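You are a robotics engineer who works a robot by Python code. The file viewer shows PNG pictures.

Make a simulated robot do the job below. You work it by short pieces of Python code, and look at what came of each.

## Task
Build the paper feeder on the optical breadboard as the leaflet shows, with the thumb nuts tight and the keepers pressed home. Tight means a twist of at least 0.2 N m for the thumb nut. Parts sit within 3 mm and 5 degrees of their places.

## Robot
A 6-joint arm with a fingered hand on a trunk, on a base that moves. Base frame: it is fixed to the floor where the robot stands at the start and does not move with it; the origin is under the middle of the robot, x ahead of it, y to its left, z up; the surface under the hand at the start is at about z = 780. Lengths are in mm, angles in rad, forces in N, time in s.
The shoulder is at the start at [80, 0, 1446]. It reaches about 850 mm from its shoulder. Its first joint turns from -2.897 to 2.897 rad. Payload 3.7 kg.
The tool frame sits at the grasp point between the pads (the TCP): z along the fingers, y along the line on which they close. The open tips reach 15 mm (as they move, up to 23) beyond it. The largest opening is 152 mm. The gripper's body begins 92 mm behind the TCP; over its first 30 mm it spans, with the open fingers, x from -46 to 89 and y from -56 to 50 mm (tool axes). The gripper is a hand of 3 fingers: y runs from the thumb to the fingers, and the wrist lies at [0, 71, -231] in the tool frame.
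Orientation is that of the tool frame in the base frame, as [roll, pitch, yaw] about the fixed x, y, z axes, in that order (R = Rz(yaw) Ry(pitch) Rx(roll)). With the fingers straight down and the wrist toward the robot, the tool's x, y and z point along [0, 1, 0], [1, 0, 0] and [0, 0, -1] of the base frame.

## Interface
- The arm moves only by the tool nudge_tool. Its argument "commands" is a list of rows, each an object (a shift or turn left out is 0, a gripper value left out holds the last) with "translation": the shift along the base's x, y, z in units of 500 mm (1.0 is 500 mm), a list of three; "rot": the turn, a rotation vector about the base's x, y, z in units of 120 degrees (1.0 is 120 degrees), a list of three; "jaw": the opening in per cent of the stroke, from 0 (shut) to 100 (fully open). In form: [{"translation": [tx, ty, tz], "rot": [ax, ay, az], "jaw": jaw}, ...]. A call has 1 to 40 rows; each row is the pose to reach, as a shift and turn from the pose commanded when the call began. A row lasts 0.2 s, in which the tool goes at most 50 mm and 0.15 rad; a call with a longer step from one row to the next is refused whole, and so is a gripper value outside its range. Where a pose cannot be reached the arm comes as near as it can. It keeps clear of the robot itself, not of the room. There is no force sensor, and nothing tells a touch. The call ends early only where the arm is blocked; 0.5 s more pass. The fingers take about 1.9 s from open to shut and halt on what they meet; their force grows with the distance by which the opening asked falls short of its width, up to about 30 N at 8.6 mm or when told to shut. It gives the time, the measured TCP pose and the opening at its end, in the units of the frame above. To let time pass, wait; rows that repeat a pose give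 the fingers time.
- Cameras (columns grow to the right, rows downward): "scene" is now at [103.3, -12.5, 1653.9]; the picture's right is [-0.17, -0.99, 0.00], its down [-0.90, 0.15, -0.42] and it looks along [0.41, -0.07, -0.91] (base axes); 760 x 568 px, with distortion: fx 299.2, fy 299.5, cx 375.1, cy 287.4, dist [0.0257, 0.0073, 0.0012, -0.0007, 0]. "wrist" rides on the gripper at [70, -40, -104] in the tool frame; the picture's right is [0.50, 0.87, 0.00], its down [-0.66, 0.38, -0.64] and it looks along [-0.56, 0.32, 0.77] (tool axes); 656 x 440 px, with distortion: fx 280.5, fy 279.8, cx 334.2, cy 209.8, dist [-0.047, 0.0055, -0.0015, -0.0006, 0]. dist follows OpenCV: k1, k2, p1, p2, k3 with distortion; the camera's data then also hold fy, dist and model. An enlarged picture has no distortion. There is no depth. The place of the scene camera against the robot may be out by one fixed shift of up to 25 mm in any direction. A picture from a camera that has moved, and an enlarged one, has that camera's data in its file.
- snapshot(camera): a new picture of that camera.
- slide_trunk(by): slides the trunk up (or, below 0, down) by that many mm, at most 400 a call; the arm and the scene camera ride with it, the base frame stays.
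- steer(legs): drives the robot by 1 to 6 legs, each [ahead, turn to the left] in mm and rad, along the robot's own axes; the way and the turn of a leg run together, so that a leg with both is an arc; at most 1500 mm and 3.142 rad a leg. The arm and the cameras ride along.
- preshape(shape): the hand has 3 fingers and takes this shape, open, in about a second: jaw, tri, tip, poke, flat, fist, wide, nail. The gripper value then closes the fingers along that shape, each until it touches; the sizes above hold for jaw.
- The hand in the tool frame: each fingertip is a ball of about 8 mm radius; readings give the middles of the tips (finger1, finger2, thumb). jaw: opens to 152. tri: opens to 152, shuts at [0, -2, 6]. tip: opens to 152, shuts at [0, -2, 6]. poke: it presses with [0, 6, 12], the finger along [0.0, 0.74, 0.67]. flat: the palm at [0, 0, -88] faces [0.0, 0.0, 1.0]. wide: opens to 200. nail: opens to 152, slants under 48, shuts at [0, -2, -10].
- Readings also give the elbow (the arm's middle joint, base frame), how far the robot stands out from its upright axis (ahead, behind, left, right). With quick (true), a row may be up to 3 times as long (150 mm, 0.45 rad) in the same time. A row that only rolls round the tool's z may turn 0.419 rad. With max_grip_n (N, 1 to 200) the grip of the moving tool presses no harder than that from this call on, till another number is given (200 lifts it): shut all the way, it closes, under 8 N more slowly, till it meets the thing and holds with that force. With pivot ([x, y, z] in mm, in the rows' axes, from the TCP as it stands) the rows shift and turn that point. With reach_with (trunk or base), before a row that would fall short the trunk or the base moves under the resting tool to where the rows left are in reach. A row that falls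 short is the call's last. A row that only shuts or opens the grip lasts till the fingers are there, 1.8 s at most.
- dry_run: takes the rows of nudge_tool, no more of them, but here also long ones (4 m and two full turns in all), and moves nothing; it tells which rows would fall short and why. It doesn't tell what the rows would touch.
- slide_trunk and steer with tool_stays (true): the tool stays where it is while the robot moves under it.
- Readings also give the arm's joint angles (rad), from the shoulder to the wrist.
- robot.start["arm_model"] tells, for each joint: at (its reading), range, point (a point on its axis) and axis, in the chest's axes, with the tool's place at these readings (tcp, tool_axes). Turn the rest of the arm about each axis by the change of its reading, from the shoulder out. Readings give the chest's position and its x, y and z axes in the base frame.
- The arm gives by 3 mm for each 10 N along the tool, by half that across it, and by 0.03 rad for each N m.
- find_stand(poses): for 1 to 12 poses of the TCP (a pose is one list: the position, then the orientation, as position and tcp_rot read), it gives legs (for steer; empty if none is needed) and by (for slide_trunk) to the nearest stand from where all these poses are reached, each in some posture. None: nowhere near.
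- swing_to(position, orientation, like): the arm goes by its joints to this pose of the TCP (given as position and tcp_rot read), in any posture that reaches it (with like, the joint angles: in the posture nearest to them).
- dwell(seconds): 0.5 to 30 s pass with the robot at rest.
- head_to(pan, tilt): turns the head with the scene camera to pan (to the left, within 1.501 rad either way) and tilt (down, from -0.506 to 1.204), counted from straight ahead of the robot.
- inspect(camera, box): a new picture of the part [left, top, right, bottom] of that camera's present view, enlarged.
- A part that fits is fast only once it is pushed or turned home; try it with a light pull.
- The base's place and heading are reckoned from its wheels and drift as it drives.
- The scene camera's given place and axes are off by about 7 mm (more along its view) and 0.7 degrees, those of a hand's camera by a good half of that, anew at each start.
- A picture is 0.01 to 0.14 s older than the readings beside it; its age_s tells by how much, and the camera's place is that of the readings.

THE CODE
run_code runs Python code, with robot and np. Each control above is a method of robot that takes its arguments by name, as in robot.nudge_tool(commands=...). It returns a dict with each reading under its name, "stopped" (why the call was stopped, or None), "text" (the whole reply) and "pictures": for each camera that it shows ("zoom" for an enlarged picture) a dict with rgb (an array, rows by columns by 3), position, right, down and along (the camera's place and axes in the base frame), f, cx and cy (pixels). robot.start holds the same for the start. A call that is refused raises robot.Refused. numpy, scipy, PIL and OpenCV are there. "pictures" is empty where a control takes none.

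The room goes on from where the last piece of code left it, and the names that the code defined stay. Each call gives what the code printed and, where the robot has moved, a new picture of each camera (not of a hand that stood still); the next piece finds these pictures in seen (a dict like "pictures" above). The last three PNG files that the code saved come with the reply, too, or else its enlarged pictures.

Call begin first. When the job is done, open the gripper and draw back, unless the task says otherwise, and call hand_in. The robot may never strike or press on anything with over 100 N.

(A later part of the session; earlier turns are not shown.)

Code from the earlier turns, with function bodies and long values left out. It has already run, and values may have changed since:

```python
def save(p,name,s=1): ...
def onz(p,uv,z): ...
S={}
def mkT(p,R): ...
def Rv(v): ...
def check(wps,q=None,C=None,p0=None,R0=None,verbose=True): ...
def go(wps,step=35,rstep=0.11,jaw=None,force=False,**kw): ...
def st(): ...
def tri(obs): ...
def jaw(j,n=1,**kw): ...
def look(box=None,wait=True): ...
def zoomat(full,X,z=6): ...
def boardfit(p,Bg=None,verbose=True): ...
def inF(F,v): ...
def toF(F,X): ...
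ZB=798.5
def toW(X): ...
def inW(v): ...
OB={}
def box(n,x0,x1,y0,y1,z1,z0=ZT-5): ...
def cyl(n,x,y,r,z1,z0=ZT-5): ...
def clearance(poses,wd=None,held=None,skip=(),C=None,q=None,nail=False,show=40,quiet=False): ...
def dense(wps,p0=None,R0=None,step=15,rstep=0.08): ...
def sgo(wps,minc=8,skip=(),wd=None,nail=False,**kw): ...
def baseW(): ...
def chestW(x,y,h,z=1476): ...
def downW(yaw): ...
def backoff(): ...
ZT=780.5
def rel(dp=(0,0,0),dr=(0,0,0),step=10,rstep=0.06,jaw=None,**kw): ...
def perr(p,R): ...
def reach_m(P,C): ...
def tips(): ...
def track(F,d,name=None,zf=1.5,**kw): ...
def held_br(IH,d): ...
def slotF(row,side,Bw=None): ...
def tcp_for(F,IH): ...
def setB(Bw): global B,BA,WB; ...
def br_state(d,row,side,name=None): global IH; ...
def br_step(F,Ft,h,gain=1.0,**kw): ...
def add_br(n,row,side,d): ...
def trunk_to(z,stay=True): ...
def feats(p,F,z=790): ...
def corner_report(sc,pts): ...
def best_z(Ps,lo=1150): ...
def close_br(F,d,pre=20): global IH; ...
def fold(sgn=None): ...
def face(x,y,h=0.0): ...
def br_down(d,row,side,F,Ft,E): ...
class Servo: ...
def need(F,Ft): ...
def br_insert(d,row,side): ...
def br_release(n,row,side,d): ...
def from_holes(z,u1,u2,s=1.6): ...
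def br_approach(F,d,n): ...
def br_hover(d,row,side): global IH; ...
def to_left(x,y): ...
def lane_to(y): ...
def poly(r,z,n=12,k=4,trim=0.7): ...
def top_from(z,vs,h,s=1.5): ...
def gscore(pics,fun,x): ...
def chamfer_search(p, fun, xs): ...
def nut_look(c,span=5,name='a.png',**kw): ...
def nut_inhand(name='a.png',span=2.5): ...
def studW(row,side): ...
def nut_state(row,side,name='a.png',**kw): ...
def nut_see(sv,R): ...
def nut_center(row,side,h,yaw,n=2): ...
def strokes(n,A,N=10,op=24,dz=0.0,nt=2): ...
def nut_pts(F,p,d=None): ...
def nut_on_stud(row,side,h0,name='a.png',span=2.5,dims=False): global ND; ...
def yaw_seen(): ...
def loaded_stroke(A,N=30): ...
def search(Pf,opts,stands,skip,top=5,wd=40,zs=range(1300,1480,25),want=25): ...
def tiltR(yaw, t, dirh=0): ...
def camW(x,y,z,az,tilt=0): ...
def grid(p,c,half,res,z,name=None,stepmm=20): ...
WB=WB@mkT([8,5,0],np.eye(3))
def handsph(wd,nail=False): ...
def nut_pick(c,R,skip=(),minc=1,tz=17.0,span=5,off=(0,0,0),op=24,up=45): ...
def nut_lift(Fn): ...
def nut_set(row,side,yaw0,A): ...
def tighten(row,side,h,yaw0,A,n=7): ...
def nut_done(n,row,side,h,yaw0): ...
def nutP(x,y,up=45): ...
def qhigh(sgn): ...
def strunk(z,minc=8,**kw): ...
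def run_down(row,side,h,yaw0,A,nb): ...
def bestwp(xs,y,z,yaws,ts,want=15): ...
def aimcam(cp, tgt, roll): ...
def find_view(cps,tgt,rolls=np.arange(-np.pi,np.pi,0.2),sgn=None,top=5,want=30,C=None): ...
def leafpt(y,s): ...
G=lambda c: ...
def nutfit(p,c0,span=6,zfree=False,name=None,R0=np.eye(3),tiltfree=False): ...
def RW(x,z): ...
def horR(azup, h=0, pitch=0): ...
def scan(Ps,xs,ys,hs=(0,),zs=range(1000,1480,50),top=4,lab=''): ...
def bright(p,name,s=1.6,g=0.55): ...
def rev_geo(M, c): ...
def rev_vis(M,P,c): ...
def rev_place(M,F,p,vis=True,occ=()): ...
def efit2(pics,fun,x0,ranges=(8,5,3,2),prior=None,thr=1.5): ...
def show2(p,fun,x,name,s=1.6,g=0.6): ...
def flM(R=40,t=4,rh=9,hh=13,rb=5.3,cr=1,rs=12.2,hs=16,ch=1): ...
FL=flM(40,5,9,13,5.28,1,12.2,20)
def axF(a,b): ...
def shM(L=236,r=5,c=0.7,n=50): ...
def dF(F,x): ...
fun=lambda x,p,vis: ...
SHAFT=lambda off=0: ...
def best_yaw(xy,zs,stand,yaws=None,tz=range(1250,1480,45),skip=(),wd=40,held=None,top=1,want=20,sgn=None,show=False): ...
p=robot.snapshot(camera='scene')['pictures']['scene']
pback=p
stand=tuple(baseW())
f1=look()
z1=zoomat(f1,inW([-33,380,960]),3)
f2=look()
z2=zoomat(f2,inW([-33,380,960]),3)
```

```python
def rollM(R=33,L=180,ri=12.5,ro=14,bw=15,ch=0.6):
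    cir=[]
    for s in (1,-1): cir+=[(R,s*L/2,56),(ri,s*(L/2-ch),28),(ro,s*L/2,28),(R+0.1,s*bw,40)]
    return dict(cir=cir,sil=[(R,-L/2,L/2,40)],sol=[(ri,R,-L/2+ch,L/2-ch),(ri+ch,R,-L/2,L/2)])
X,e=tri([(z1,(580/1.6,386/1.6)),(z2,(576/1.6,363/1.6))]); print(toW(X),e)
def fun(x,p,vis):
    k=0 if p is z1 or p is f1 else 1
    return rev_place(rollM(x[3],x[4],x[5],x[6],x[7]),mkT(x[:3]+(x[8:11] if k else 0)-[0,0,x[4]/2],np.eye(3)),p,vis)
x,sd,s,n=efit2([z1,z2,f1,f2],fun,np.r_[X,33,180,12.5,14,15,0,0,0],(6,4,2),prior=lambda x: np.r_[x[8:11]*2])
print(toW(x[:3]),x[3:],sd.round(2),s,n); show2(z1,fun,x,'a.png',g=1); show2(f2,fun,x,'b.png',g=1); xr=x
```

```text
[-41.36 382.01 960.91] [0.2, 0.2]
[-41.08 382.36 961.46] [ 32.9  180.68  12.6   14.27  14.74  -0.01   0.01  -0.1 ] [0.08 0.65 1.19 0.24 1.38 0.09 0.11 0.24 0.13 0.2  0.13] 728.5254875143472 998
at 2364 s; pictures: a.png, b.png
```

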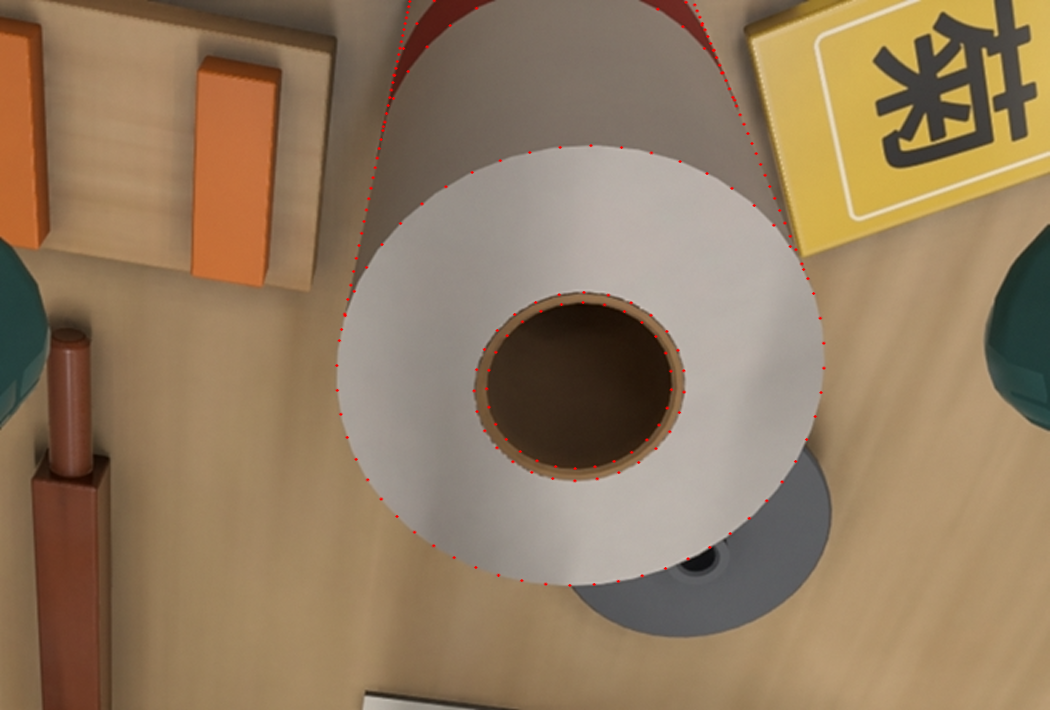

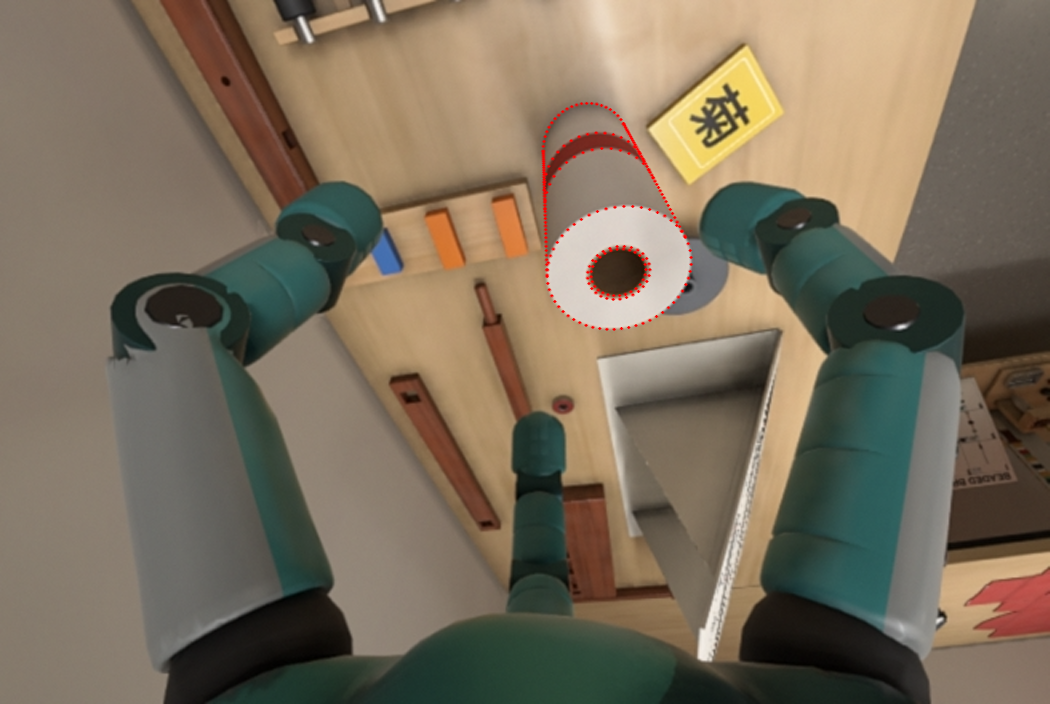

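```python
RL=rollM(32.92,180,12.6,14.25,15)
def rfit(pics,M,F0,ranges=(8,5,3,2),w=(0,0,0,0,0),name=None,occ=(),starts=1,sp=1.5,lab='',piv=0,g=0.7,quiet=False):
    # fits a turned part; x in the part's own axes; w: prior weights on (x,y,z,rx,ry) toward F0
    Pv=mkT([0,0,piv],np.eye(3)); Pi=np.linalg.inv(Pv); un=lambda x: dF(F0@Pv,x)@Pi
    fun=lambda x,p,vis: rev_place(M,un(x),p,vis,occ); w=np.array(w,float); rng=np.random.default_rng(0); best=None
    for i in range(starts):
        x0=np.zeros(5) if i==0 else np.r_[rng.normal(0,sp,3)*(w[:3]<2),0,0]
        x,sd,s,n=efit2(pics,fun,x0,ranges,prior=lambda x: np.tile(x*(w+1e-3)/2,4))
        if best is None or s>best[2]: best=(x,sd,s,n)
        if s>0.72*n: break
    x,sd,s,n=best; F=un(x)
    if name: show2(pics[-1],fun,x,name,g=g)
    if not quiet: print(lab,'W',toW(F[:3,3]),'axis',(WB[:3,:3].T@F[:3,2]).round(3).tolist(),'fit %.0f/%d'%(s,n))
    return F
UP=(0,0,0,3000,3000)
Fr=mkT(xr[:3]-[0,0,90.3],np.eye(3)); c=toW(Fr[:3,3]); cyl('roll',c[0],c[1],33,ZT+180)
R=downW(2.8); jaw(60)
sgo([(inW([c[0],c[1],990]),R)],skip=['roll'])
f=look(); z=zoomat(f,inF(Fr,[0,0,90]),2.5); Fr=rfit([f,z],RL,Fr,w=UP,lab='roll')
rel(*perr(inF(Fr,[0,0,70]),R),step=12)
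f=look(); Fr=rfit([f],RL,Fr,w=UP,name='a.png',lab='roll'); print(toF(S['Tt'],inF(Fr,[0,0,90])))
```

```text
clear: 
roll W [-41.39 382.63 870.93] axis [-0.0, 0.0, 1.0] fit 346/492
roll W [-40.67 382.39 871.  ] axis [-0.0, 0.0, 1.0] fit 208/246
[ -0.18   0.39 -20.12]
at 2369 s; pictures: scene, wrist, a.png
```

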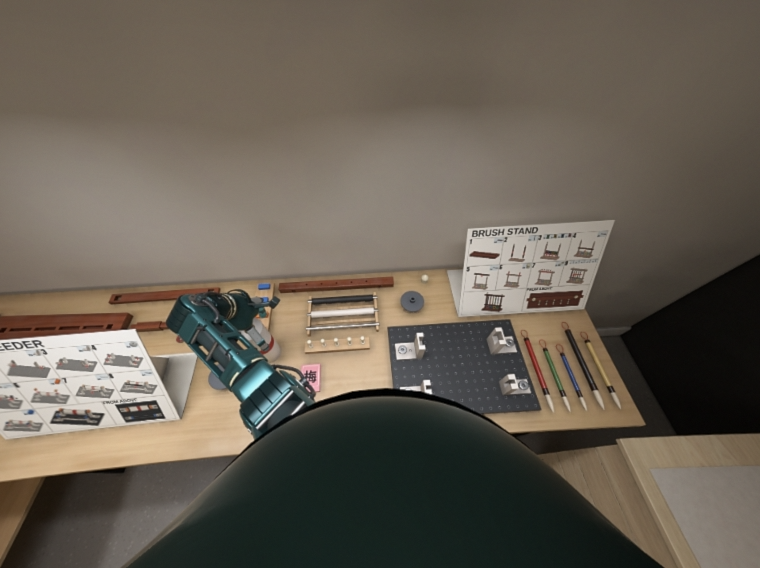

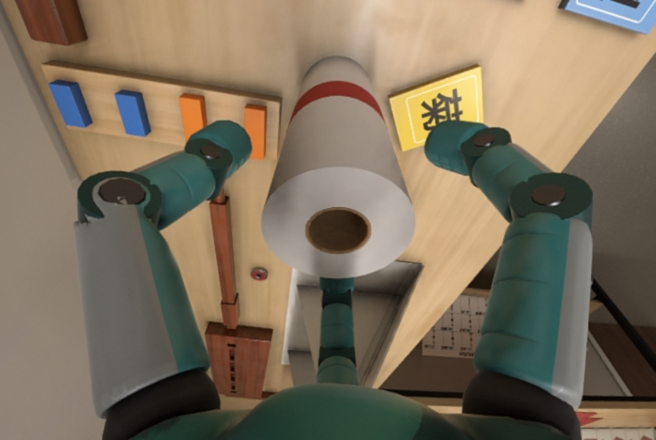

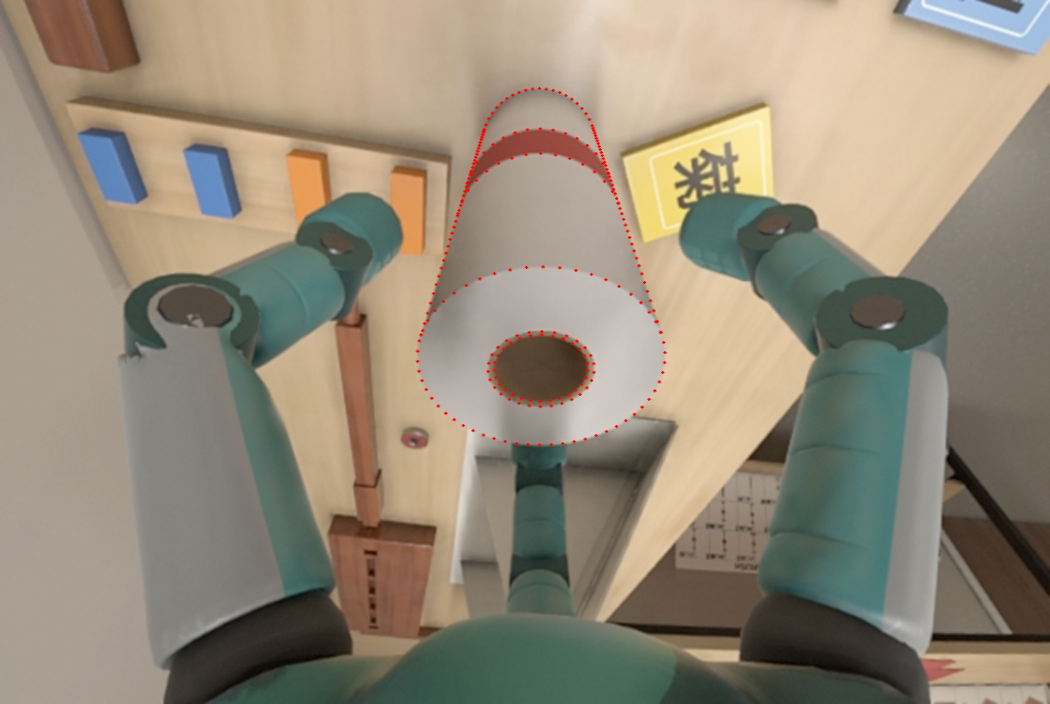

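```python
zk=zoomat(f,inW([150,424,806]),3); bright(zk,'b.png',g=1); fk0=f
jaw(47,max_grip_n=20); jaw(20,max_grip_n=20); tips(); f=look(); Fr=rfit([f],RL,Fr,lab='gripped'); G0=np.linalg.inv(S['Tt'])@Fr; zc0=S['p'][2]
rel([0,0,15],step=5); f=look(); Fr=rfit([f],RL,S['Tt']@G0,name='a.png',lab='lifted'); G=np.linalg.inv(S['Tt'])@Fr; print(G0[:3,3],G[:3,3],G[:3,2],S['p'][2]-zc0); tips()
```

```text
58.6 [[33.1, 18.7, 6.1], [-32.8, 19.2, 6.0], [0.4, -36.8, 6.5]]
gripped W [-40.73 382.19 871.07] axis [-0.004, -0.001, 1.0] fit 191/246
lifted W [-40.54 383.33 887.71] axis [-0.003, -0.004, 1.0] fit 187/246
[ 0.55  0.17 69.39] [ 0.48  0.27 69.45] [-0.  0. -1.] 16.899999999999977
58.6 [[33.1, 18.7, 6.1], [-32.8, 19.2, 6.0], [0.4, -36.8, 6.5]]
at 2374 s; pictures: scene, wrist, b.png, a.png
```

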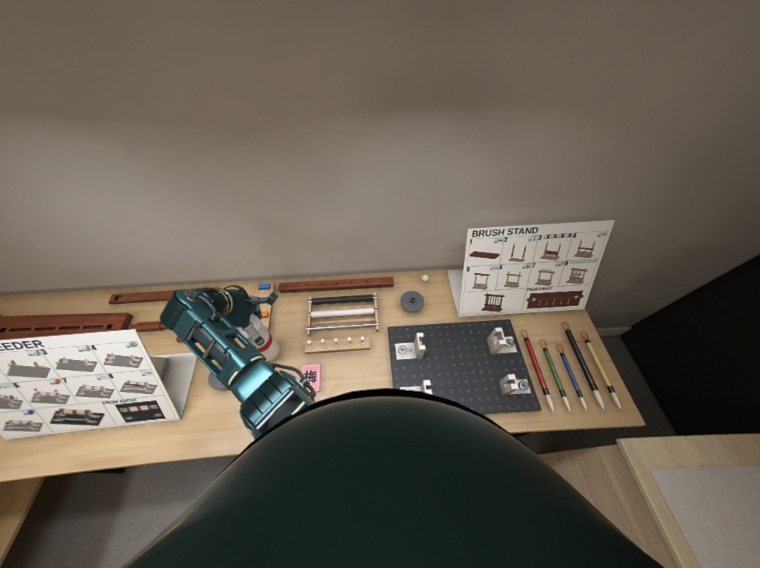

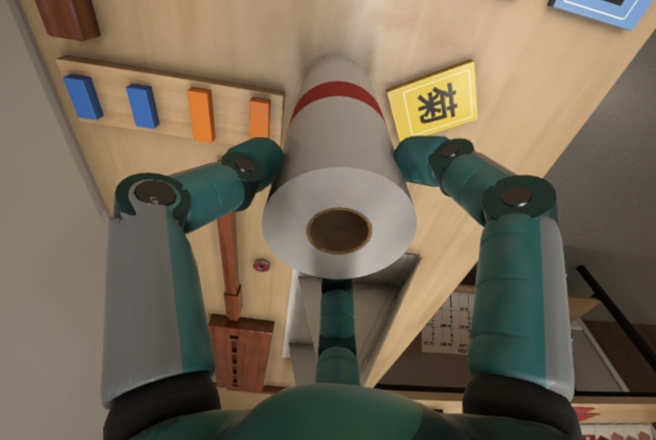

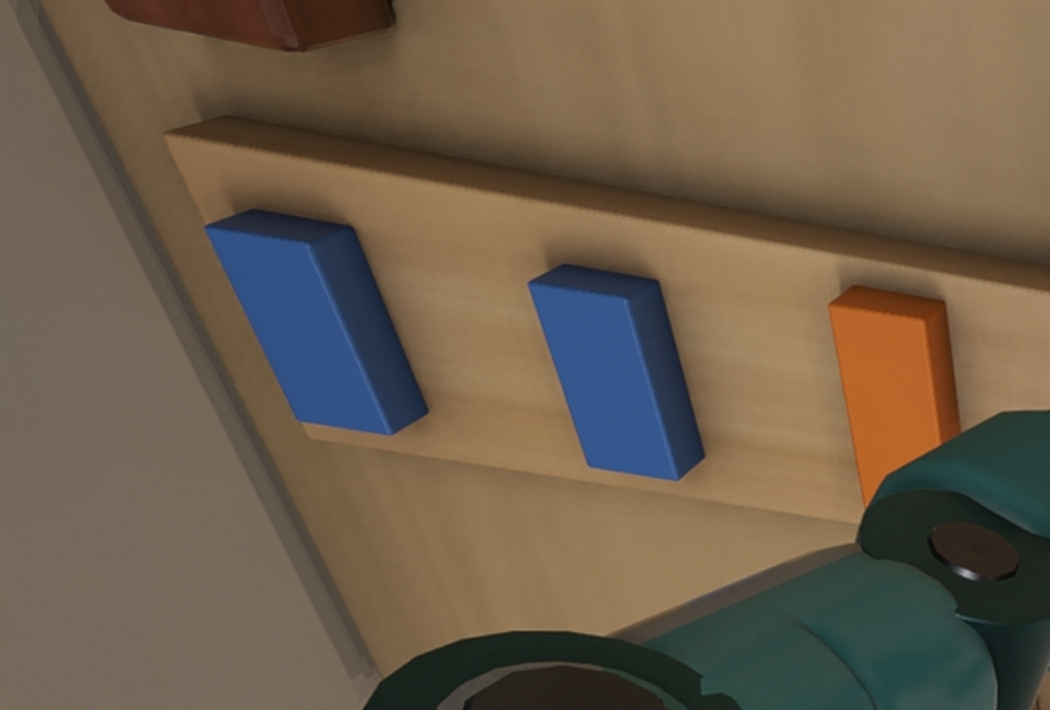

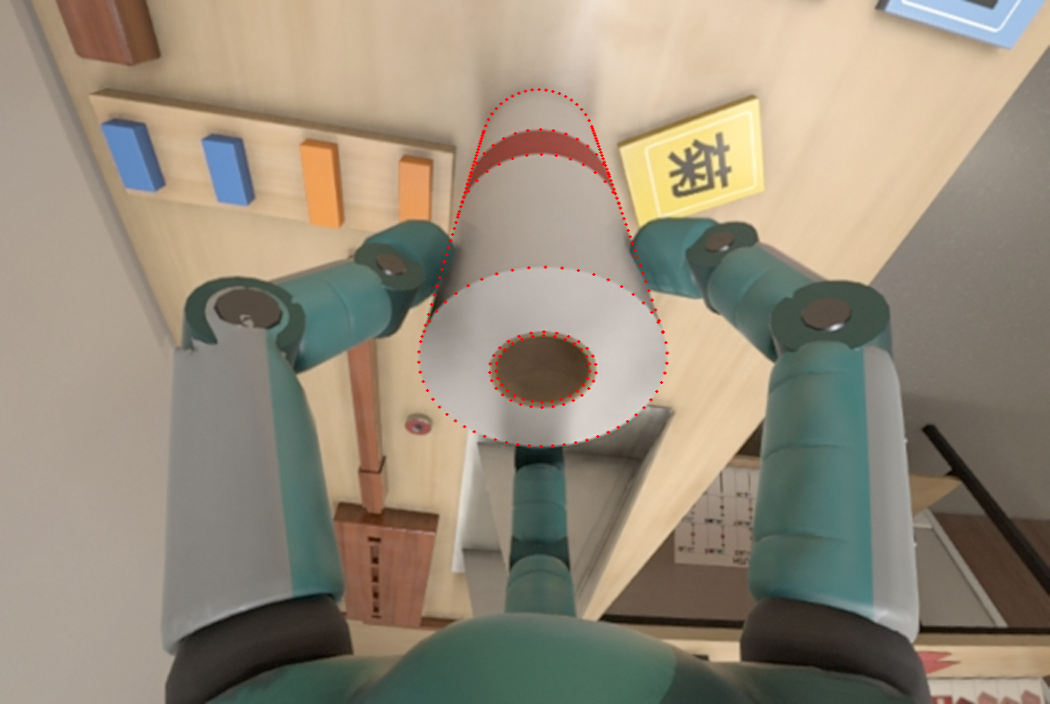

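```python
Groll=G.copy(); OB.pop('roll'); S['held']=np.array([[0,0,z,33] for z in np.linspace(12,127,6)]+[[23*np.cos(a),23*np.sin(a),150,10] for a in np.arange(0,6.28,0.8)])
def tiltpath(x0,y0,h,hg=105,ths=(0,0.4,0.8,1.2,np.pi/2),back=(70,),yo=-13):
    R0=horR(0,h); c=inW([x0,y0,ZB+hg]); p0=c-R0@[0,yo,6]; d=R0[:,2]; piv=inW([x0,y0,ZB])+33*d; ax=np.cross([0,0,1.],d)
    return [(p0-b*d,R0) for b in back]+[(piv+Rv(ax*t)@(p0-piv),Rv(ax*t)@R0) for t in ths]
for x0 in (-170,):
    o=scan(tiltpath(x0,-187.5,0),(-630,-700,-770,-840),(-330,-260,-187,-90,0,100),top=6,zs=range(1200,1480,45))
```

```text
[-0.08, -630.0, 0.0, 0.0, 1200.0] [[1.31, -0.04, 1.92, 1.71, -1.98, 0.34], [0.48, 1.11, 0.56, 0.66, -1.95, 1.25]]
 [-0.14, -630.0, -90.0, 0.0, 1290.0] [[1.19, -0.29, 1.8, 1.55, -1.88, -0.06], [0.34, 0.89, 0.69, 0.67, -1.79, 1.31]]
 [-0.14, -630.0, -90.0, 0.0, 1200.0] [[1.19, -0.29, 2.15, 1.66, -1.87, 0.3], [0.34, 0.9, 1.0, 0.75, -2.04, 1.54]]
 [-0.15, -630.0, -90.0, 0.0, 1245.0] [[1.19, -0.3, 1.99, 1.61, -1.88, 0.12], [0.34, 0.88, 0.88, 0.7, -1.93, 1.43]]
 [-0.27, -700.0, -330.0, 0.0, 1200.0] [[-0.39, -0.42, 2.24, 0.92, -0.39, 0.69], [-0.1, 1.19, 0.38, 0.7, -1.5, 1.64]]
 [-0.31, -700.0, -260.0, 0.0, 1200.0] [[0.08, -0.46, 2.26, 1.34, -0.8, 0.32], [0.02, 1.14, 0.48, 0.7, -1.62, 1.59]]
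at 2374 s; pictures: none, as the robot has not moved
```

```python
import time; t0=time.time(); out=[]
for h in (-0.6,-0.4,-0.2,0,0.2,0.4,0.6):
    x0,y0=-60-120*np.cos(h),-187.5-120*np.sin(h)
    Ps=tiltpath(x0,y0,h,ths=(0,np.pi/2,0.8),back=(50,)); res=[]
    for x in (-500,-560,-620,-680,-740):
        for y in (-360,-280,-200,-120,-40,40,120,200):
            for z in range(1116,1480,40):
                C=chestW(x,y,0,z); m=9
                for P in Ps:
                    m=min(m,reach_m(P,C)[0])
                    if m<-0.1: break
                res.append((m,x,y,z))
    res.sort(reverse=True); print(h,round(x0),round(y0),np.round(res[:3],2).tolist(),end=' '); clearance(Ps,C=chestW(res[0][1],res[0][2],0,res[0][3]),wd=100,show=30)
print(time.time()-t0)
```

```text
-0.6 -159 -120 [[0.47, -740.0, -360.0, 1116.0], [0.35, -680.0, -360.0, 1356.0], [0.33, -740.0, -280.0, 1116.0]] clear: SL 7(palm@1), board 25(f10@2), TR 27(f12@2)
-0.4 -171 -141 [[0.29, -740.0, -360.0, 1116.0], [0.25, -740.0, -360.0, 1156.0], [0.21, -680.0, -360.0, 1116.0]] clear: SL 23(th2@1), board 25(f10@2)
-0.2 -178 -164 [[0.02, -560.0, -360.0, 1476.0], [-0.0, -560.0, -360.0, 1436.0], [-0.0, -680.0, -360.0, 1116.0]] clear: board 25(f10@2)
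0 -180 -188 [[0.01, -620.0, -40.0, 1316.0], [0.01, -680.0, -40.0, 1116.0], [-0.01, -620.0, -40.0, 1276.0]] clear: board 25(f10@2)
0.2 -178 -211 [[0.01, -680.0, -120.0, 1156.0], [-0.01, -680.0, -120.0, 1196.0], [-0.04, -680.0, -200.0, 1156.0]] clear: SR 17(f22@1), board 25(f20@2)
0.4 -171 -234 [[0.04, -680.0, -280.0, 1156.0], [0.02, -680.0, -200.0, 1196.0], [0.0, -680.0, -280.0, 1196.0]] clear: SR -15(f22@1), board 25(f20@2), TR 29(f20@3)
0.6 -159 -255 [[-0.0, -500.0, -360.0, 1476.0], [-0.05, -620.0, -360.0, 1276.0], [-0.05, -560.0, -360.0, 1396.0]] clear: SR 1(palm@1), TR 11(f21@3), SRs 15(f21@0), board 25(f20@2)
1.2646892070770264
at 2374 s; pictures: none, as the robot has not moved
```

```python
def tiltpath(x0,y0,h,hg=105,ths=(0,0.4,0.8,1.2,np.pi/2),back=(70,),yo=-13,az=np.pi):
    R0=horR(az,h); c=inW([x0,y0,ZB+hg]); p0=c-R0@[0,yo,6]; d=R0[:,2]; piv=inW([x0,y0,ZB])+33*d; ax=np.cross([0,0,1.],d)
    return [(p0-b*d,R0) for b in back]+[(piv+Rv(ax*t)@(p0-piv),Rv(ax*t)@R0) for t in ths]
for h in (-0.1,0,0.1,0.2):
    x0,y0=-60-110*np.cos(h),-187.5-110*np.sin(h)
    Ps=tiltpath(x0,y0,h,ths=(0,np.pi/2,0.8),back=(60,)); res=[]
    for x in (-500,-560,-620,-680,-740):
        for y in (-40,40,120,200,280,360):
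            for z in range(1116,1480,40):
                C=chestW(x,y,0,z); m=9
                for P in Ps:
                    m=min(m,reach_m(P,C)[0])
                    if m<-0.1: break
                res.append((m,x,y,z))
    res.sort(reverse=True); print(h,round(x0),round(y0),np.round(res[:5],2).tolist(),end=' '); clearance(Ps,C=chestW(res[0][1],res[0][2],0,res[0][3]),wd=100,show=30)
```

```text
-0.1 -169 -177 [[0.37, -500.0, 280.0, 1116.0], [0.32, -500.0, 280.0, 1156.0], [0.22, -500.0, 280.0, 1196.0], [0.2, -500.0, 200.0, 1396.0], [0.19, -560.0, 280.0, 1116.0]] clear: fin2 -1(fore@3), table 12(fore@3), board 24(cam@1), cards 29(fore@3)
0 -170 -188 [[0.42, -500.0, 280.0, 1116.0], [0.34, -560.0, 280.0, 1116.0], [0.31, -500.0, 280.0, 1156.0], [0.3, -500.0, 200.0, 1396.0], [0.28, -620.0, 200.0, 1116.0]] clear: fin2 8(fore@3), table 18(fore@3), board 22(cam@1)
0.1 -169 -198 [[0.4, -560.0, 280.0, 1116.0], [0.38, -620.0, 200.0, 1116.0], [0.35, -500.0, 280.0, 1116.0], [0.34, -620.0, 200.0, 1156.0], [0.34, -560.0, 200.0, 1116.0]] clear: board 20(cam@1)
0.2 -168 -209 [[0.48, -620.0, 200.0, 1116.0], [0.35, -560.0, 200.0, 1116.0], [0.32, -620.0, 200.0, 1156.0], [0.29, -560.0, 200.0, 1156.0], [0.29, -680.0, 120.0, 1116.0]] clear: board 17(cam@1)
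at 2374 s; pictures: none, as the robot has not moved
```

```python
XR=(-165,-187.5)
wps=[(inW([-41,382,1068]),downW(2.8)),(inW([-20,120,1068]),downW(2.4)),(inW([-60,-130,1068]),downW(2.0)),(inW([-140,-187.5,1060]),downW(1.7)),(inW([*XR,985]),downW(1.65))]
m,j,q=check(wps); c=clearance(dense(wps),held=S['held'],skip=['table'])
if m>0.02 and c>10:
    go(wps,step=25); f=look(); setB(boardfit(f)); Fr=rfit([f],RL,S['Tt']@Groll,name='a.png',lab='roll'); G=np.linalg.inv(S['Tt'])@Fr; print(G[:3,3],G[:3,2])
```

```text
wp [ 532.  -77. 1068.] q [-0.87  0.57  1.49 -0.63 -1.69 -2.2 ] marg 0.31 elbow [ 269. -187. 1207.] wrist [ 470.  -42. 1299.]
wp [ 506. -339. 1068.] q [-0.33  0.33  1.92 -0.59 -1.78 -2.4 ] marg 0.22 elbow [ 237. -300. 1163.] wrist [ 463. -283. 1299.]
wp [ 422. -578. 1068.] q [ 0.32  0.32  1.93 -0.46 -1.68 -2.58] marg 0.23 elbow [ 214. -388. 1162.] wrist [ 405. -509. 1299.]
wp [ 333. -620. 1060.] q [ 0.53  0.24  2.02 -0.51 -1.73 -2.52] marg 0.28 elbow [ 177. -392. 1152.] wrist [ 337. -550. 1291.]
wp [ 309. -616.  985.] q [ 0.57  0.1   1.9  -0.51 -1.5  -2.38] marg 0.32 elbow [ 142. -362. 1139.] wrist [ 316. -545. 1216.]
margin 0.22 jump 0.05
clear: krack 21(held@0), TL 26(held@37), board 27(held@55), cards 30(held@0)
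board: n 53 rms 0.09 shift [-0.62 -0.57  0.36] rot [-0.28  0.5  -0.1 ]
roll W [-170.03 -187.03  918.31] axis [0.011, 0.001, 1.0] fit 207/246
[ 0.82  0.41 69.44] [-0.01  0.   -1.  ]
at 2382 s; pictures: scene, wrist, a.png
```

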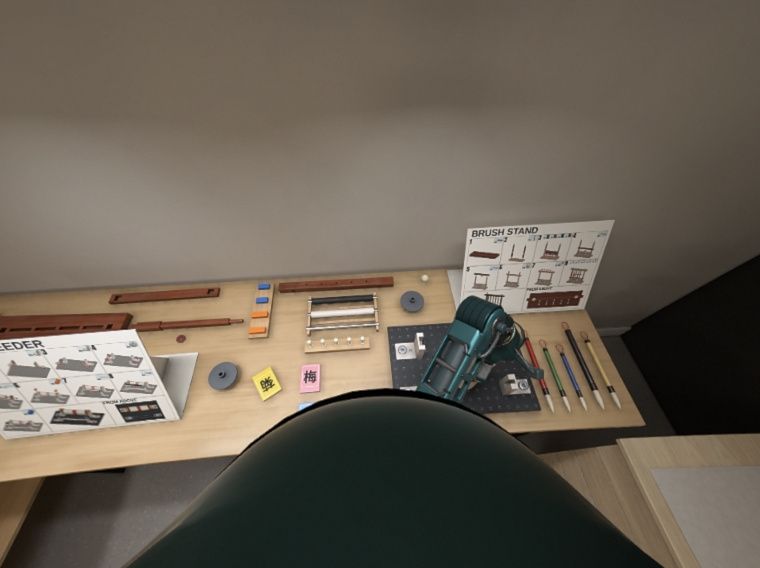

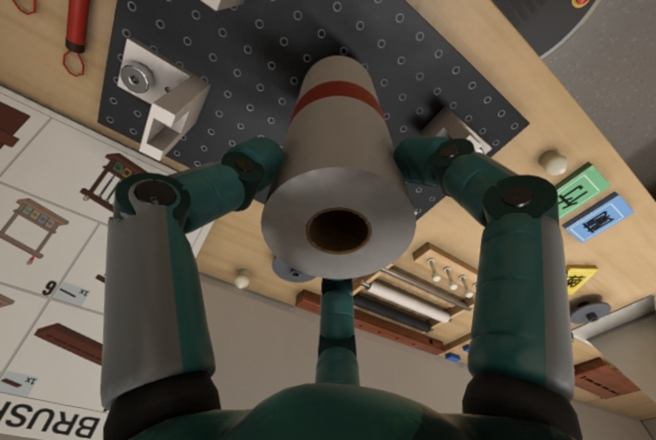

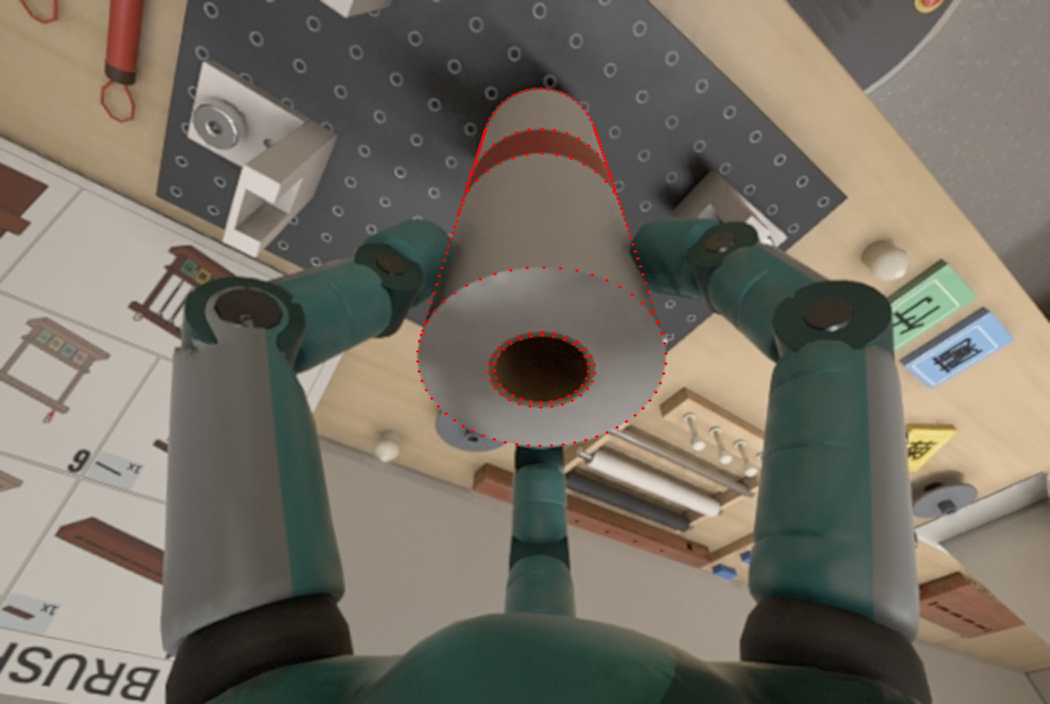

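```python
def need(X,a,Xt,at,T=None):
    # tool shift and turn that bring the held point X to Xt and the held direction a to at
    T=S['Tt'] if T is None else T; a=np.array(a,float); at=np.array(at,float); k=np.cross(a,at); s_=np.linalg.norm(k); dr=k/max(s_,1e-9)*np.arctan2(s_,a@at)
    return np.array(Xt,float)-(T[:3,3]+Rv(dr)@(np.array(X)-T[:3,3])),dr
XR=(-162.5,-187.5); ZZ=np.array([0,0,1.])
rel(*need(inF(Fr,[0,0,-90]),Fr[:3,2],inW([*XR,ZB+8]),ZZ),step=8)
f=look(); Bw=boardfit(f); Fr=rfit([f],RL,S['Tt']@G,lab='roll'); print(toF(Bw,inF(Fr,[0,0,-90])))
rel(*need(inF(Fr,[0,0,-90]),Fr[:3,2],inF(Bw,[*XR,-0.3]),ZZ),step=3)
f=look(); Bw=boardfit(f); Fr=rfit([f],RL,S['Tt']@G,lab='roll'); print(toF(Bw,inF(Fr,[0,0,-90])))
jaw(62); S['held']=None; f=look(); Fr=rfit([f],RL,Fr,lab='roll'); Bw=boardfit(f); print(toF(Bw,inF(Fr,[0,0,-90])))
rel([0,0,75],step=20); c=toF(Bw,Fr[:3,3]); cyl('roll',c[0],c[1],33,ZB+180); XR=c[:2]
```

```text
board: n 54 rms 0.11 shift [ 0.4  -0.25 -0.04] rot [ 0.52 -0.38 -0.96]
roll W [-160.38 -186.6   895.17] axis [0.003, -0.0, 1.0] fit 207/246
[-161.11 -186.42    6.73]
board: n 52 rms 0.10 shift [0.53 0.1  0.14] rot [ 0.9  -0.34  0.4 ]
roll W [-161.93 -186.5   888.81] axis [-0.0, -0.001, 1.0] fit 204/248
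[-162.4  -186.6     0.17]
roll W [-161.86 -186.87  888.9 ] axis [-0.001, -0.0, 1.0] fit 222/248
board: n 56 rms 0.09 shift [ 0.59 -0.38  0.18] rot [ 0.31 -0.44  0.12]
[-162.44 -186.59    0.24]
at 2389 s; pictures: scene, wrist
```

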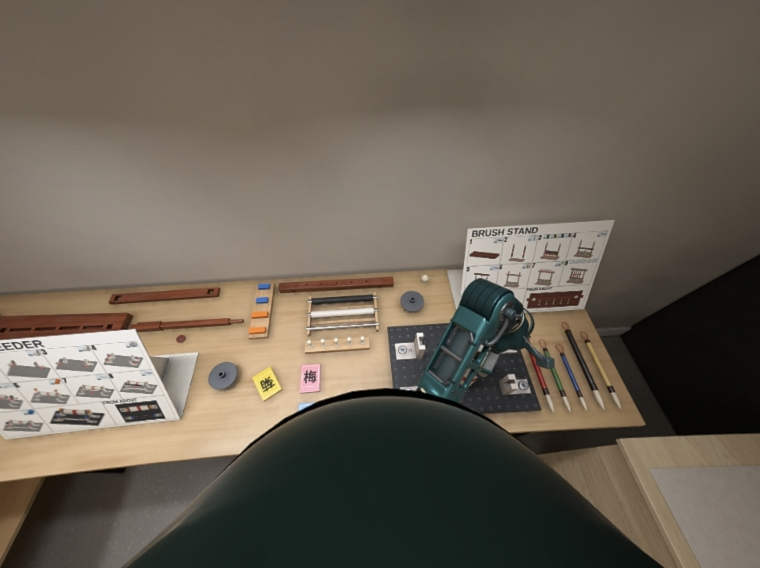

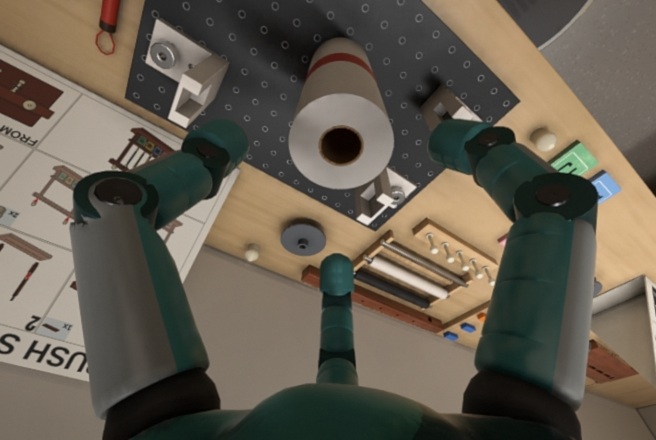

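```python
jaw(22,max_grip_n=15)
cf=OB['fl2'][1][:2].copy(); R=downW(2.2)
sgo([(inW([-40,-120,1050]),downW(1.9)),(inW([60,-80,960]),downW(2.1))]); strunk(1370)
sgo([(inW([*cf,862]),R)])
def fl_look(F0,name='a.png',ranges=(8,5,3,2),w=UP,zf=3.0,both=True,starts=4,lab='flange',**kw):
    f=look(); ps=[zoomat(f,inF(F0,[0,0,5]),zf)]
    if both: ps=[zoomat(f,inF(F0,[0,0,14]),6)]+ps
    return rfit(ps,FL,F0,ranges=ranges,w=w,name=name,starts=starts,lab=lab,**kw)
f=look(); F0=rfit([f],FL,mkT(inW([*cf,ZT+20]),np.eye(3)),ranges=(10,6,3,2),w=(0,0,3,3000,3000),starts=5,sp=3)
Ff=fl_look(F0)
```

```text
clear: 
clear: fl2 30(f10@7)
 W [ 98.35 -79.51 800.54] axis [-0.0, 0.0, 1.0] fit 146/244
flange W [ 98.43 -79.2  800.61] axis [-0.0, 0.0, 1.0] fit 251/488
at 2398 s; pictures: scene, wrist, a.png
```

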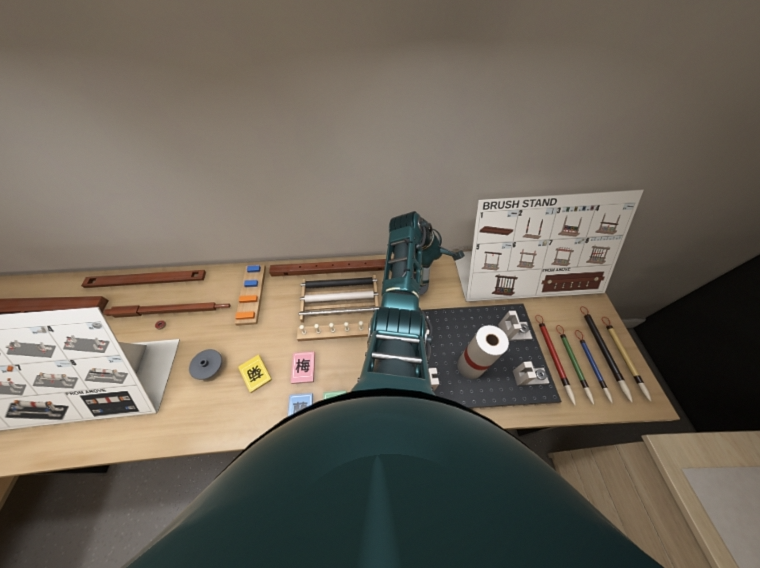

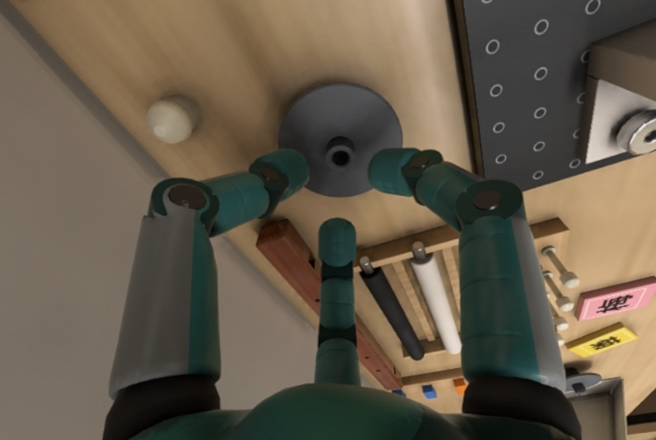

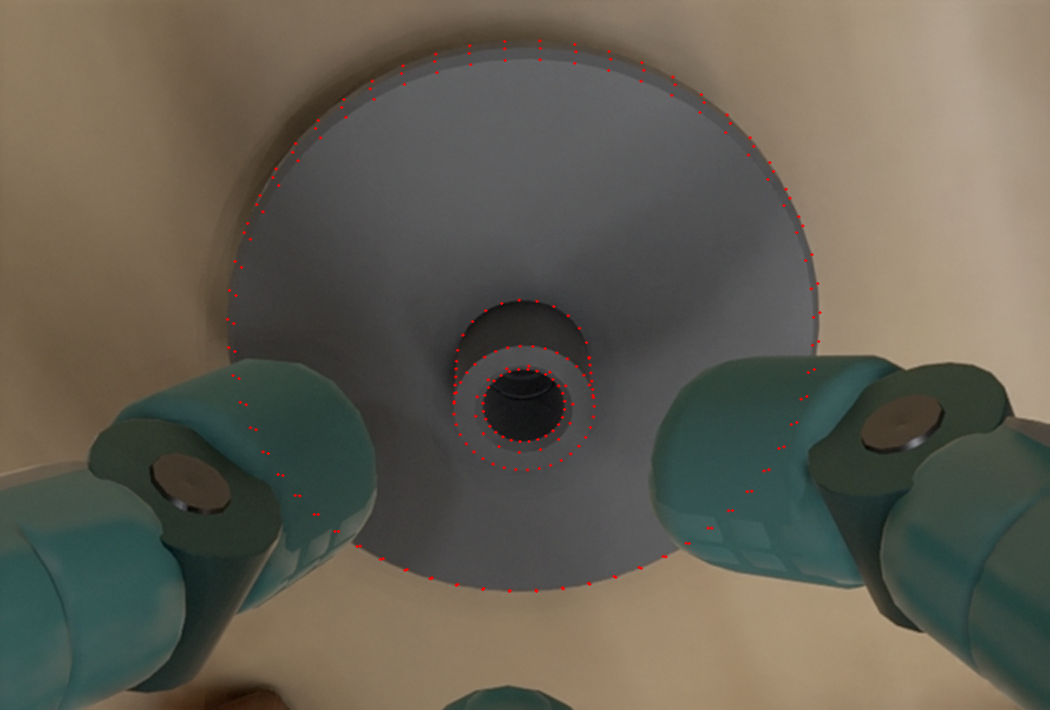

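```python
def fl_down(Ff,R,tz=20.3):
    G=lambda F: inF(F,[0,0,tz])
    rel(*perr(G(Ff)+[0,0,18],R),step=8); sv=Servo()
    Ff=fl_look(Ff,starts=2,ranges=(6,3,2)); sv.see(*perr(G(Ff),R)); sv.move([0,0,6],step=4)
    Ff=fl_look(Ff,starts=2,ranges=(6,3,2)); sv.see(*perr(G(Ff),R)); sv.move(step=3)
    Ff=fl_look(Ff,starts=2,ranges=(6,3,2)); e=perr(G(Ff),R); print('left',*e); return Ff,e[0]
Ff,e=fl_down(Ff,R)
if np.linalg.norm(e)<1.6:
    jaw(0,max_grip_n=15); tips(); G0=np.linalg.inv(S['Tt'])@Ff
    rel([0,0,10],step=4); look(); Ff=fl_look(S['Tt']@G0,w=(0,0,0,0,0),name='b.png'); Gf=np.linalg.inv(S['Tt'])@Ff; print(G0[:3,3],Gf[:3,3],Gf[:3,2])
```

```text
flange W [ 98.58 -78.64 800.41] axis [-0.0, 0.0, 1.0] fit 275/488
flange W [ 98.28 -79.13 800.15] axis [-0.0, 0.0, 1.0] fit 265/488
flange W [ 98.97 -78.78 800.49] axis [0.0, 0.0, 1.0] fit 263/488
left [ 0.69 -0.27 -0.16] [ 0. -0.  0.]
12.0 [[12.7, 8.4, 6.1], [-12.2, 7.7, 6.1], [-0.4, -12.8, 6.4]]
flange W [ 97.03 -80.87 813.16] axis [0.053, -0.012, 0.999] fit 54/488
[-0.53 -0.51 20.46] [ 0.69 -0.48 17.59] [-0.03 -0.04 -1.  ]
at 2405 s; pictures: scene, wrist, a.png, b.png
```

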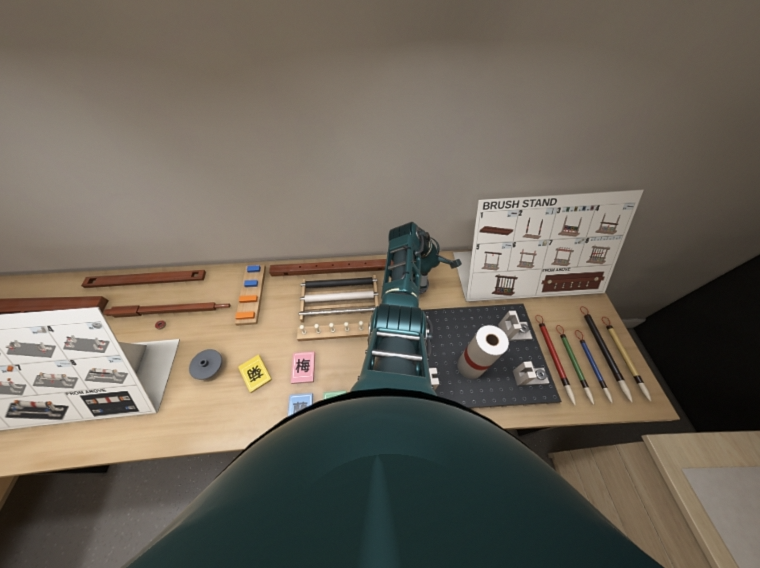

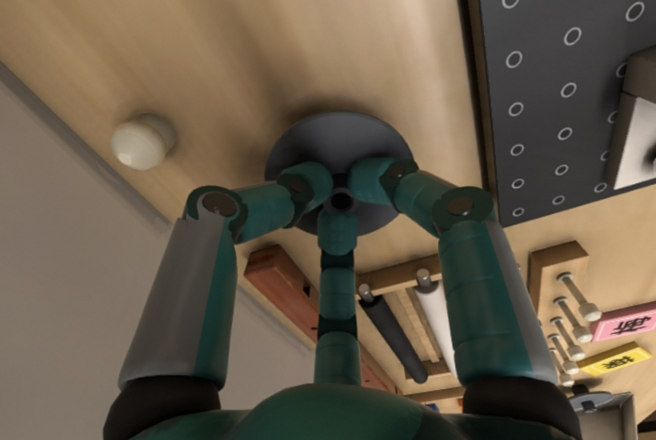

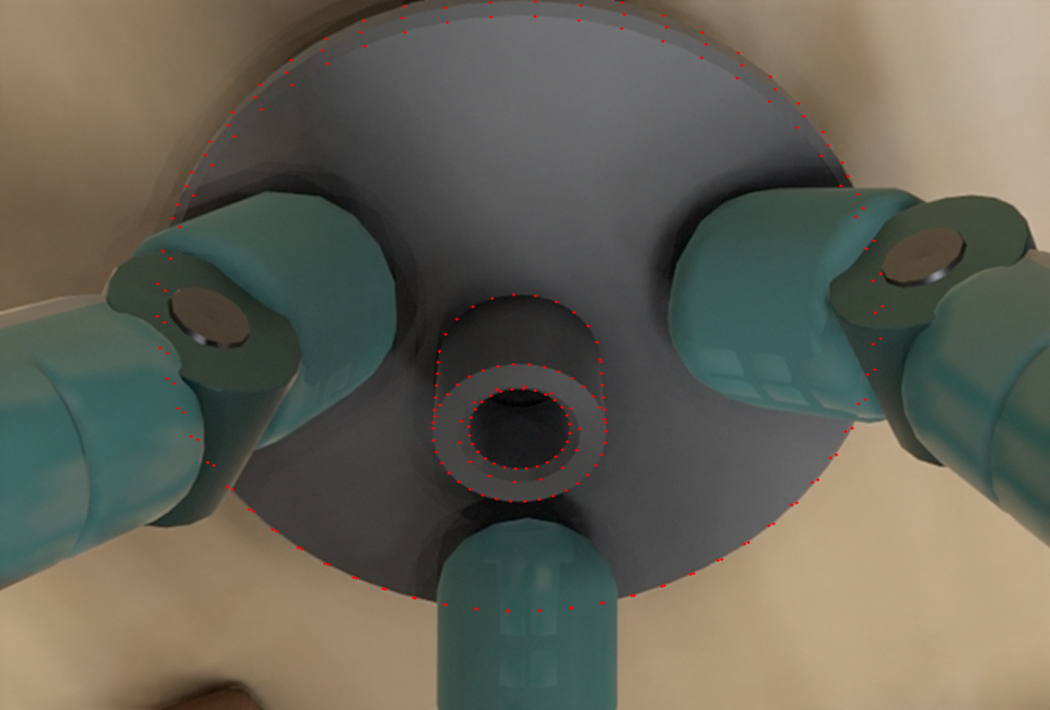

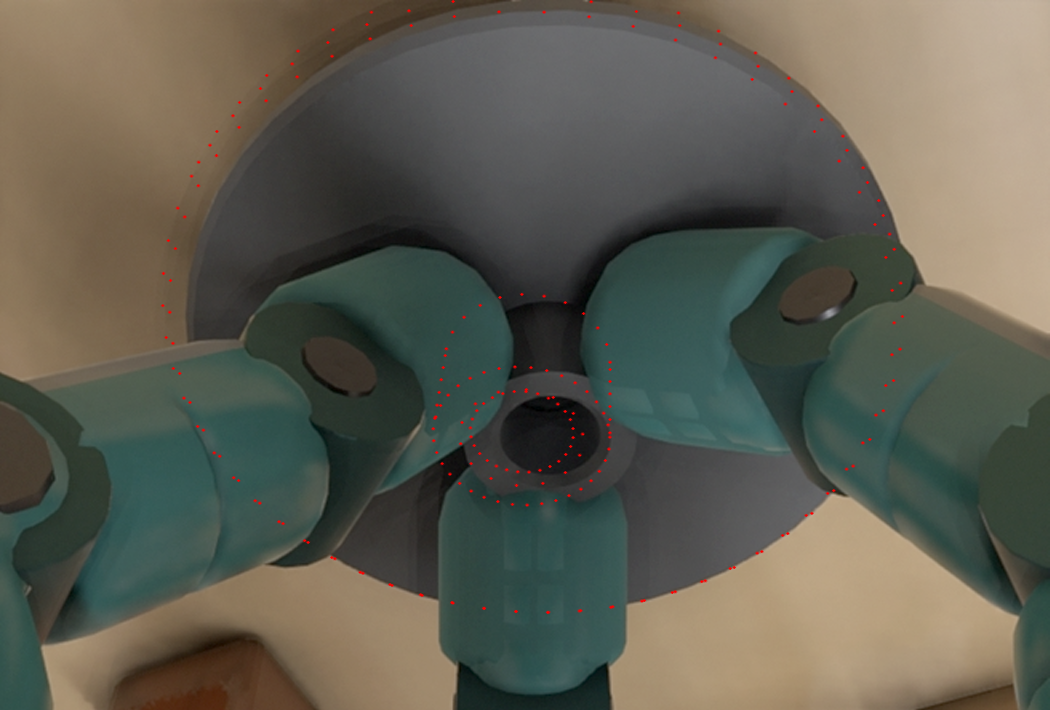

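```python
def coarse(p,M,F0,span=(5,5,0),step=0.7,occ=()):
    P,Tn,v=rev_place(M,F0,p,True,occ); P=P[v];Tn=Tn[v]; one=np.ones(len(P),bool)
    gs=[np.arange(-s,s+1e-6,step) if s>0 else [0.] for s in span]; xs=[(a,b,c) for a in gs[0] for b in gs[1] for c in gs[2]]
    sc=chamfer_search(p,lambda x,p: (P+F0[:3,:3]@np.array(x),Tn,one),xs); return F0@mkT(xs[sc.argmax()],np.eye(3))
def fl_look(F0,name='a.png',ranges=(6,4,2),w=UP,zf=2.7,starts=3,lab='flange',span=0,**kw):
    f=look(); ps=[zoomat(f,inF(F0,[0,0,14]),6),zoomat(f,inF(F0,[0,0,2]),zf)]; S['ps']=ps
    if span: F0=coarse(ps[1],FL,F0,(span,span,0),0.5)
    return rfit(ps,FL,F0,ranges=ranges,w=w,name=name,starts=starts,sp=0.6,lab=lab,**kw)
Ff=fl_look(S['Tt']@G0,w=(0,0,0,0,0),name='b.png',span=5); Gf=np.linalg.inv(S['Tt'])@Ff; print(G0[:3,3],Gf[:3,3],Gf[:3,2].round(3).tolist())
```

```text
flange W [ 96.17 -77.99 810.99] axis [0.001, 0.006, 1.0] fit 176/488
[-0.53 -0.51 20.46] [-0.32  2.35 19.76] [-0.003, 0.005, -1.0]
at 2406 s; pictures: scene, wrist, b.png
```

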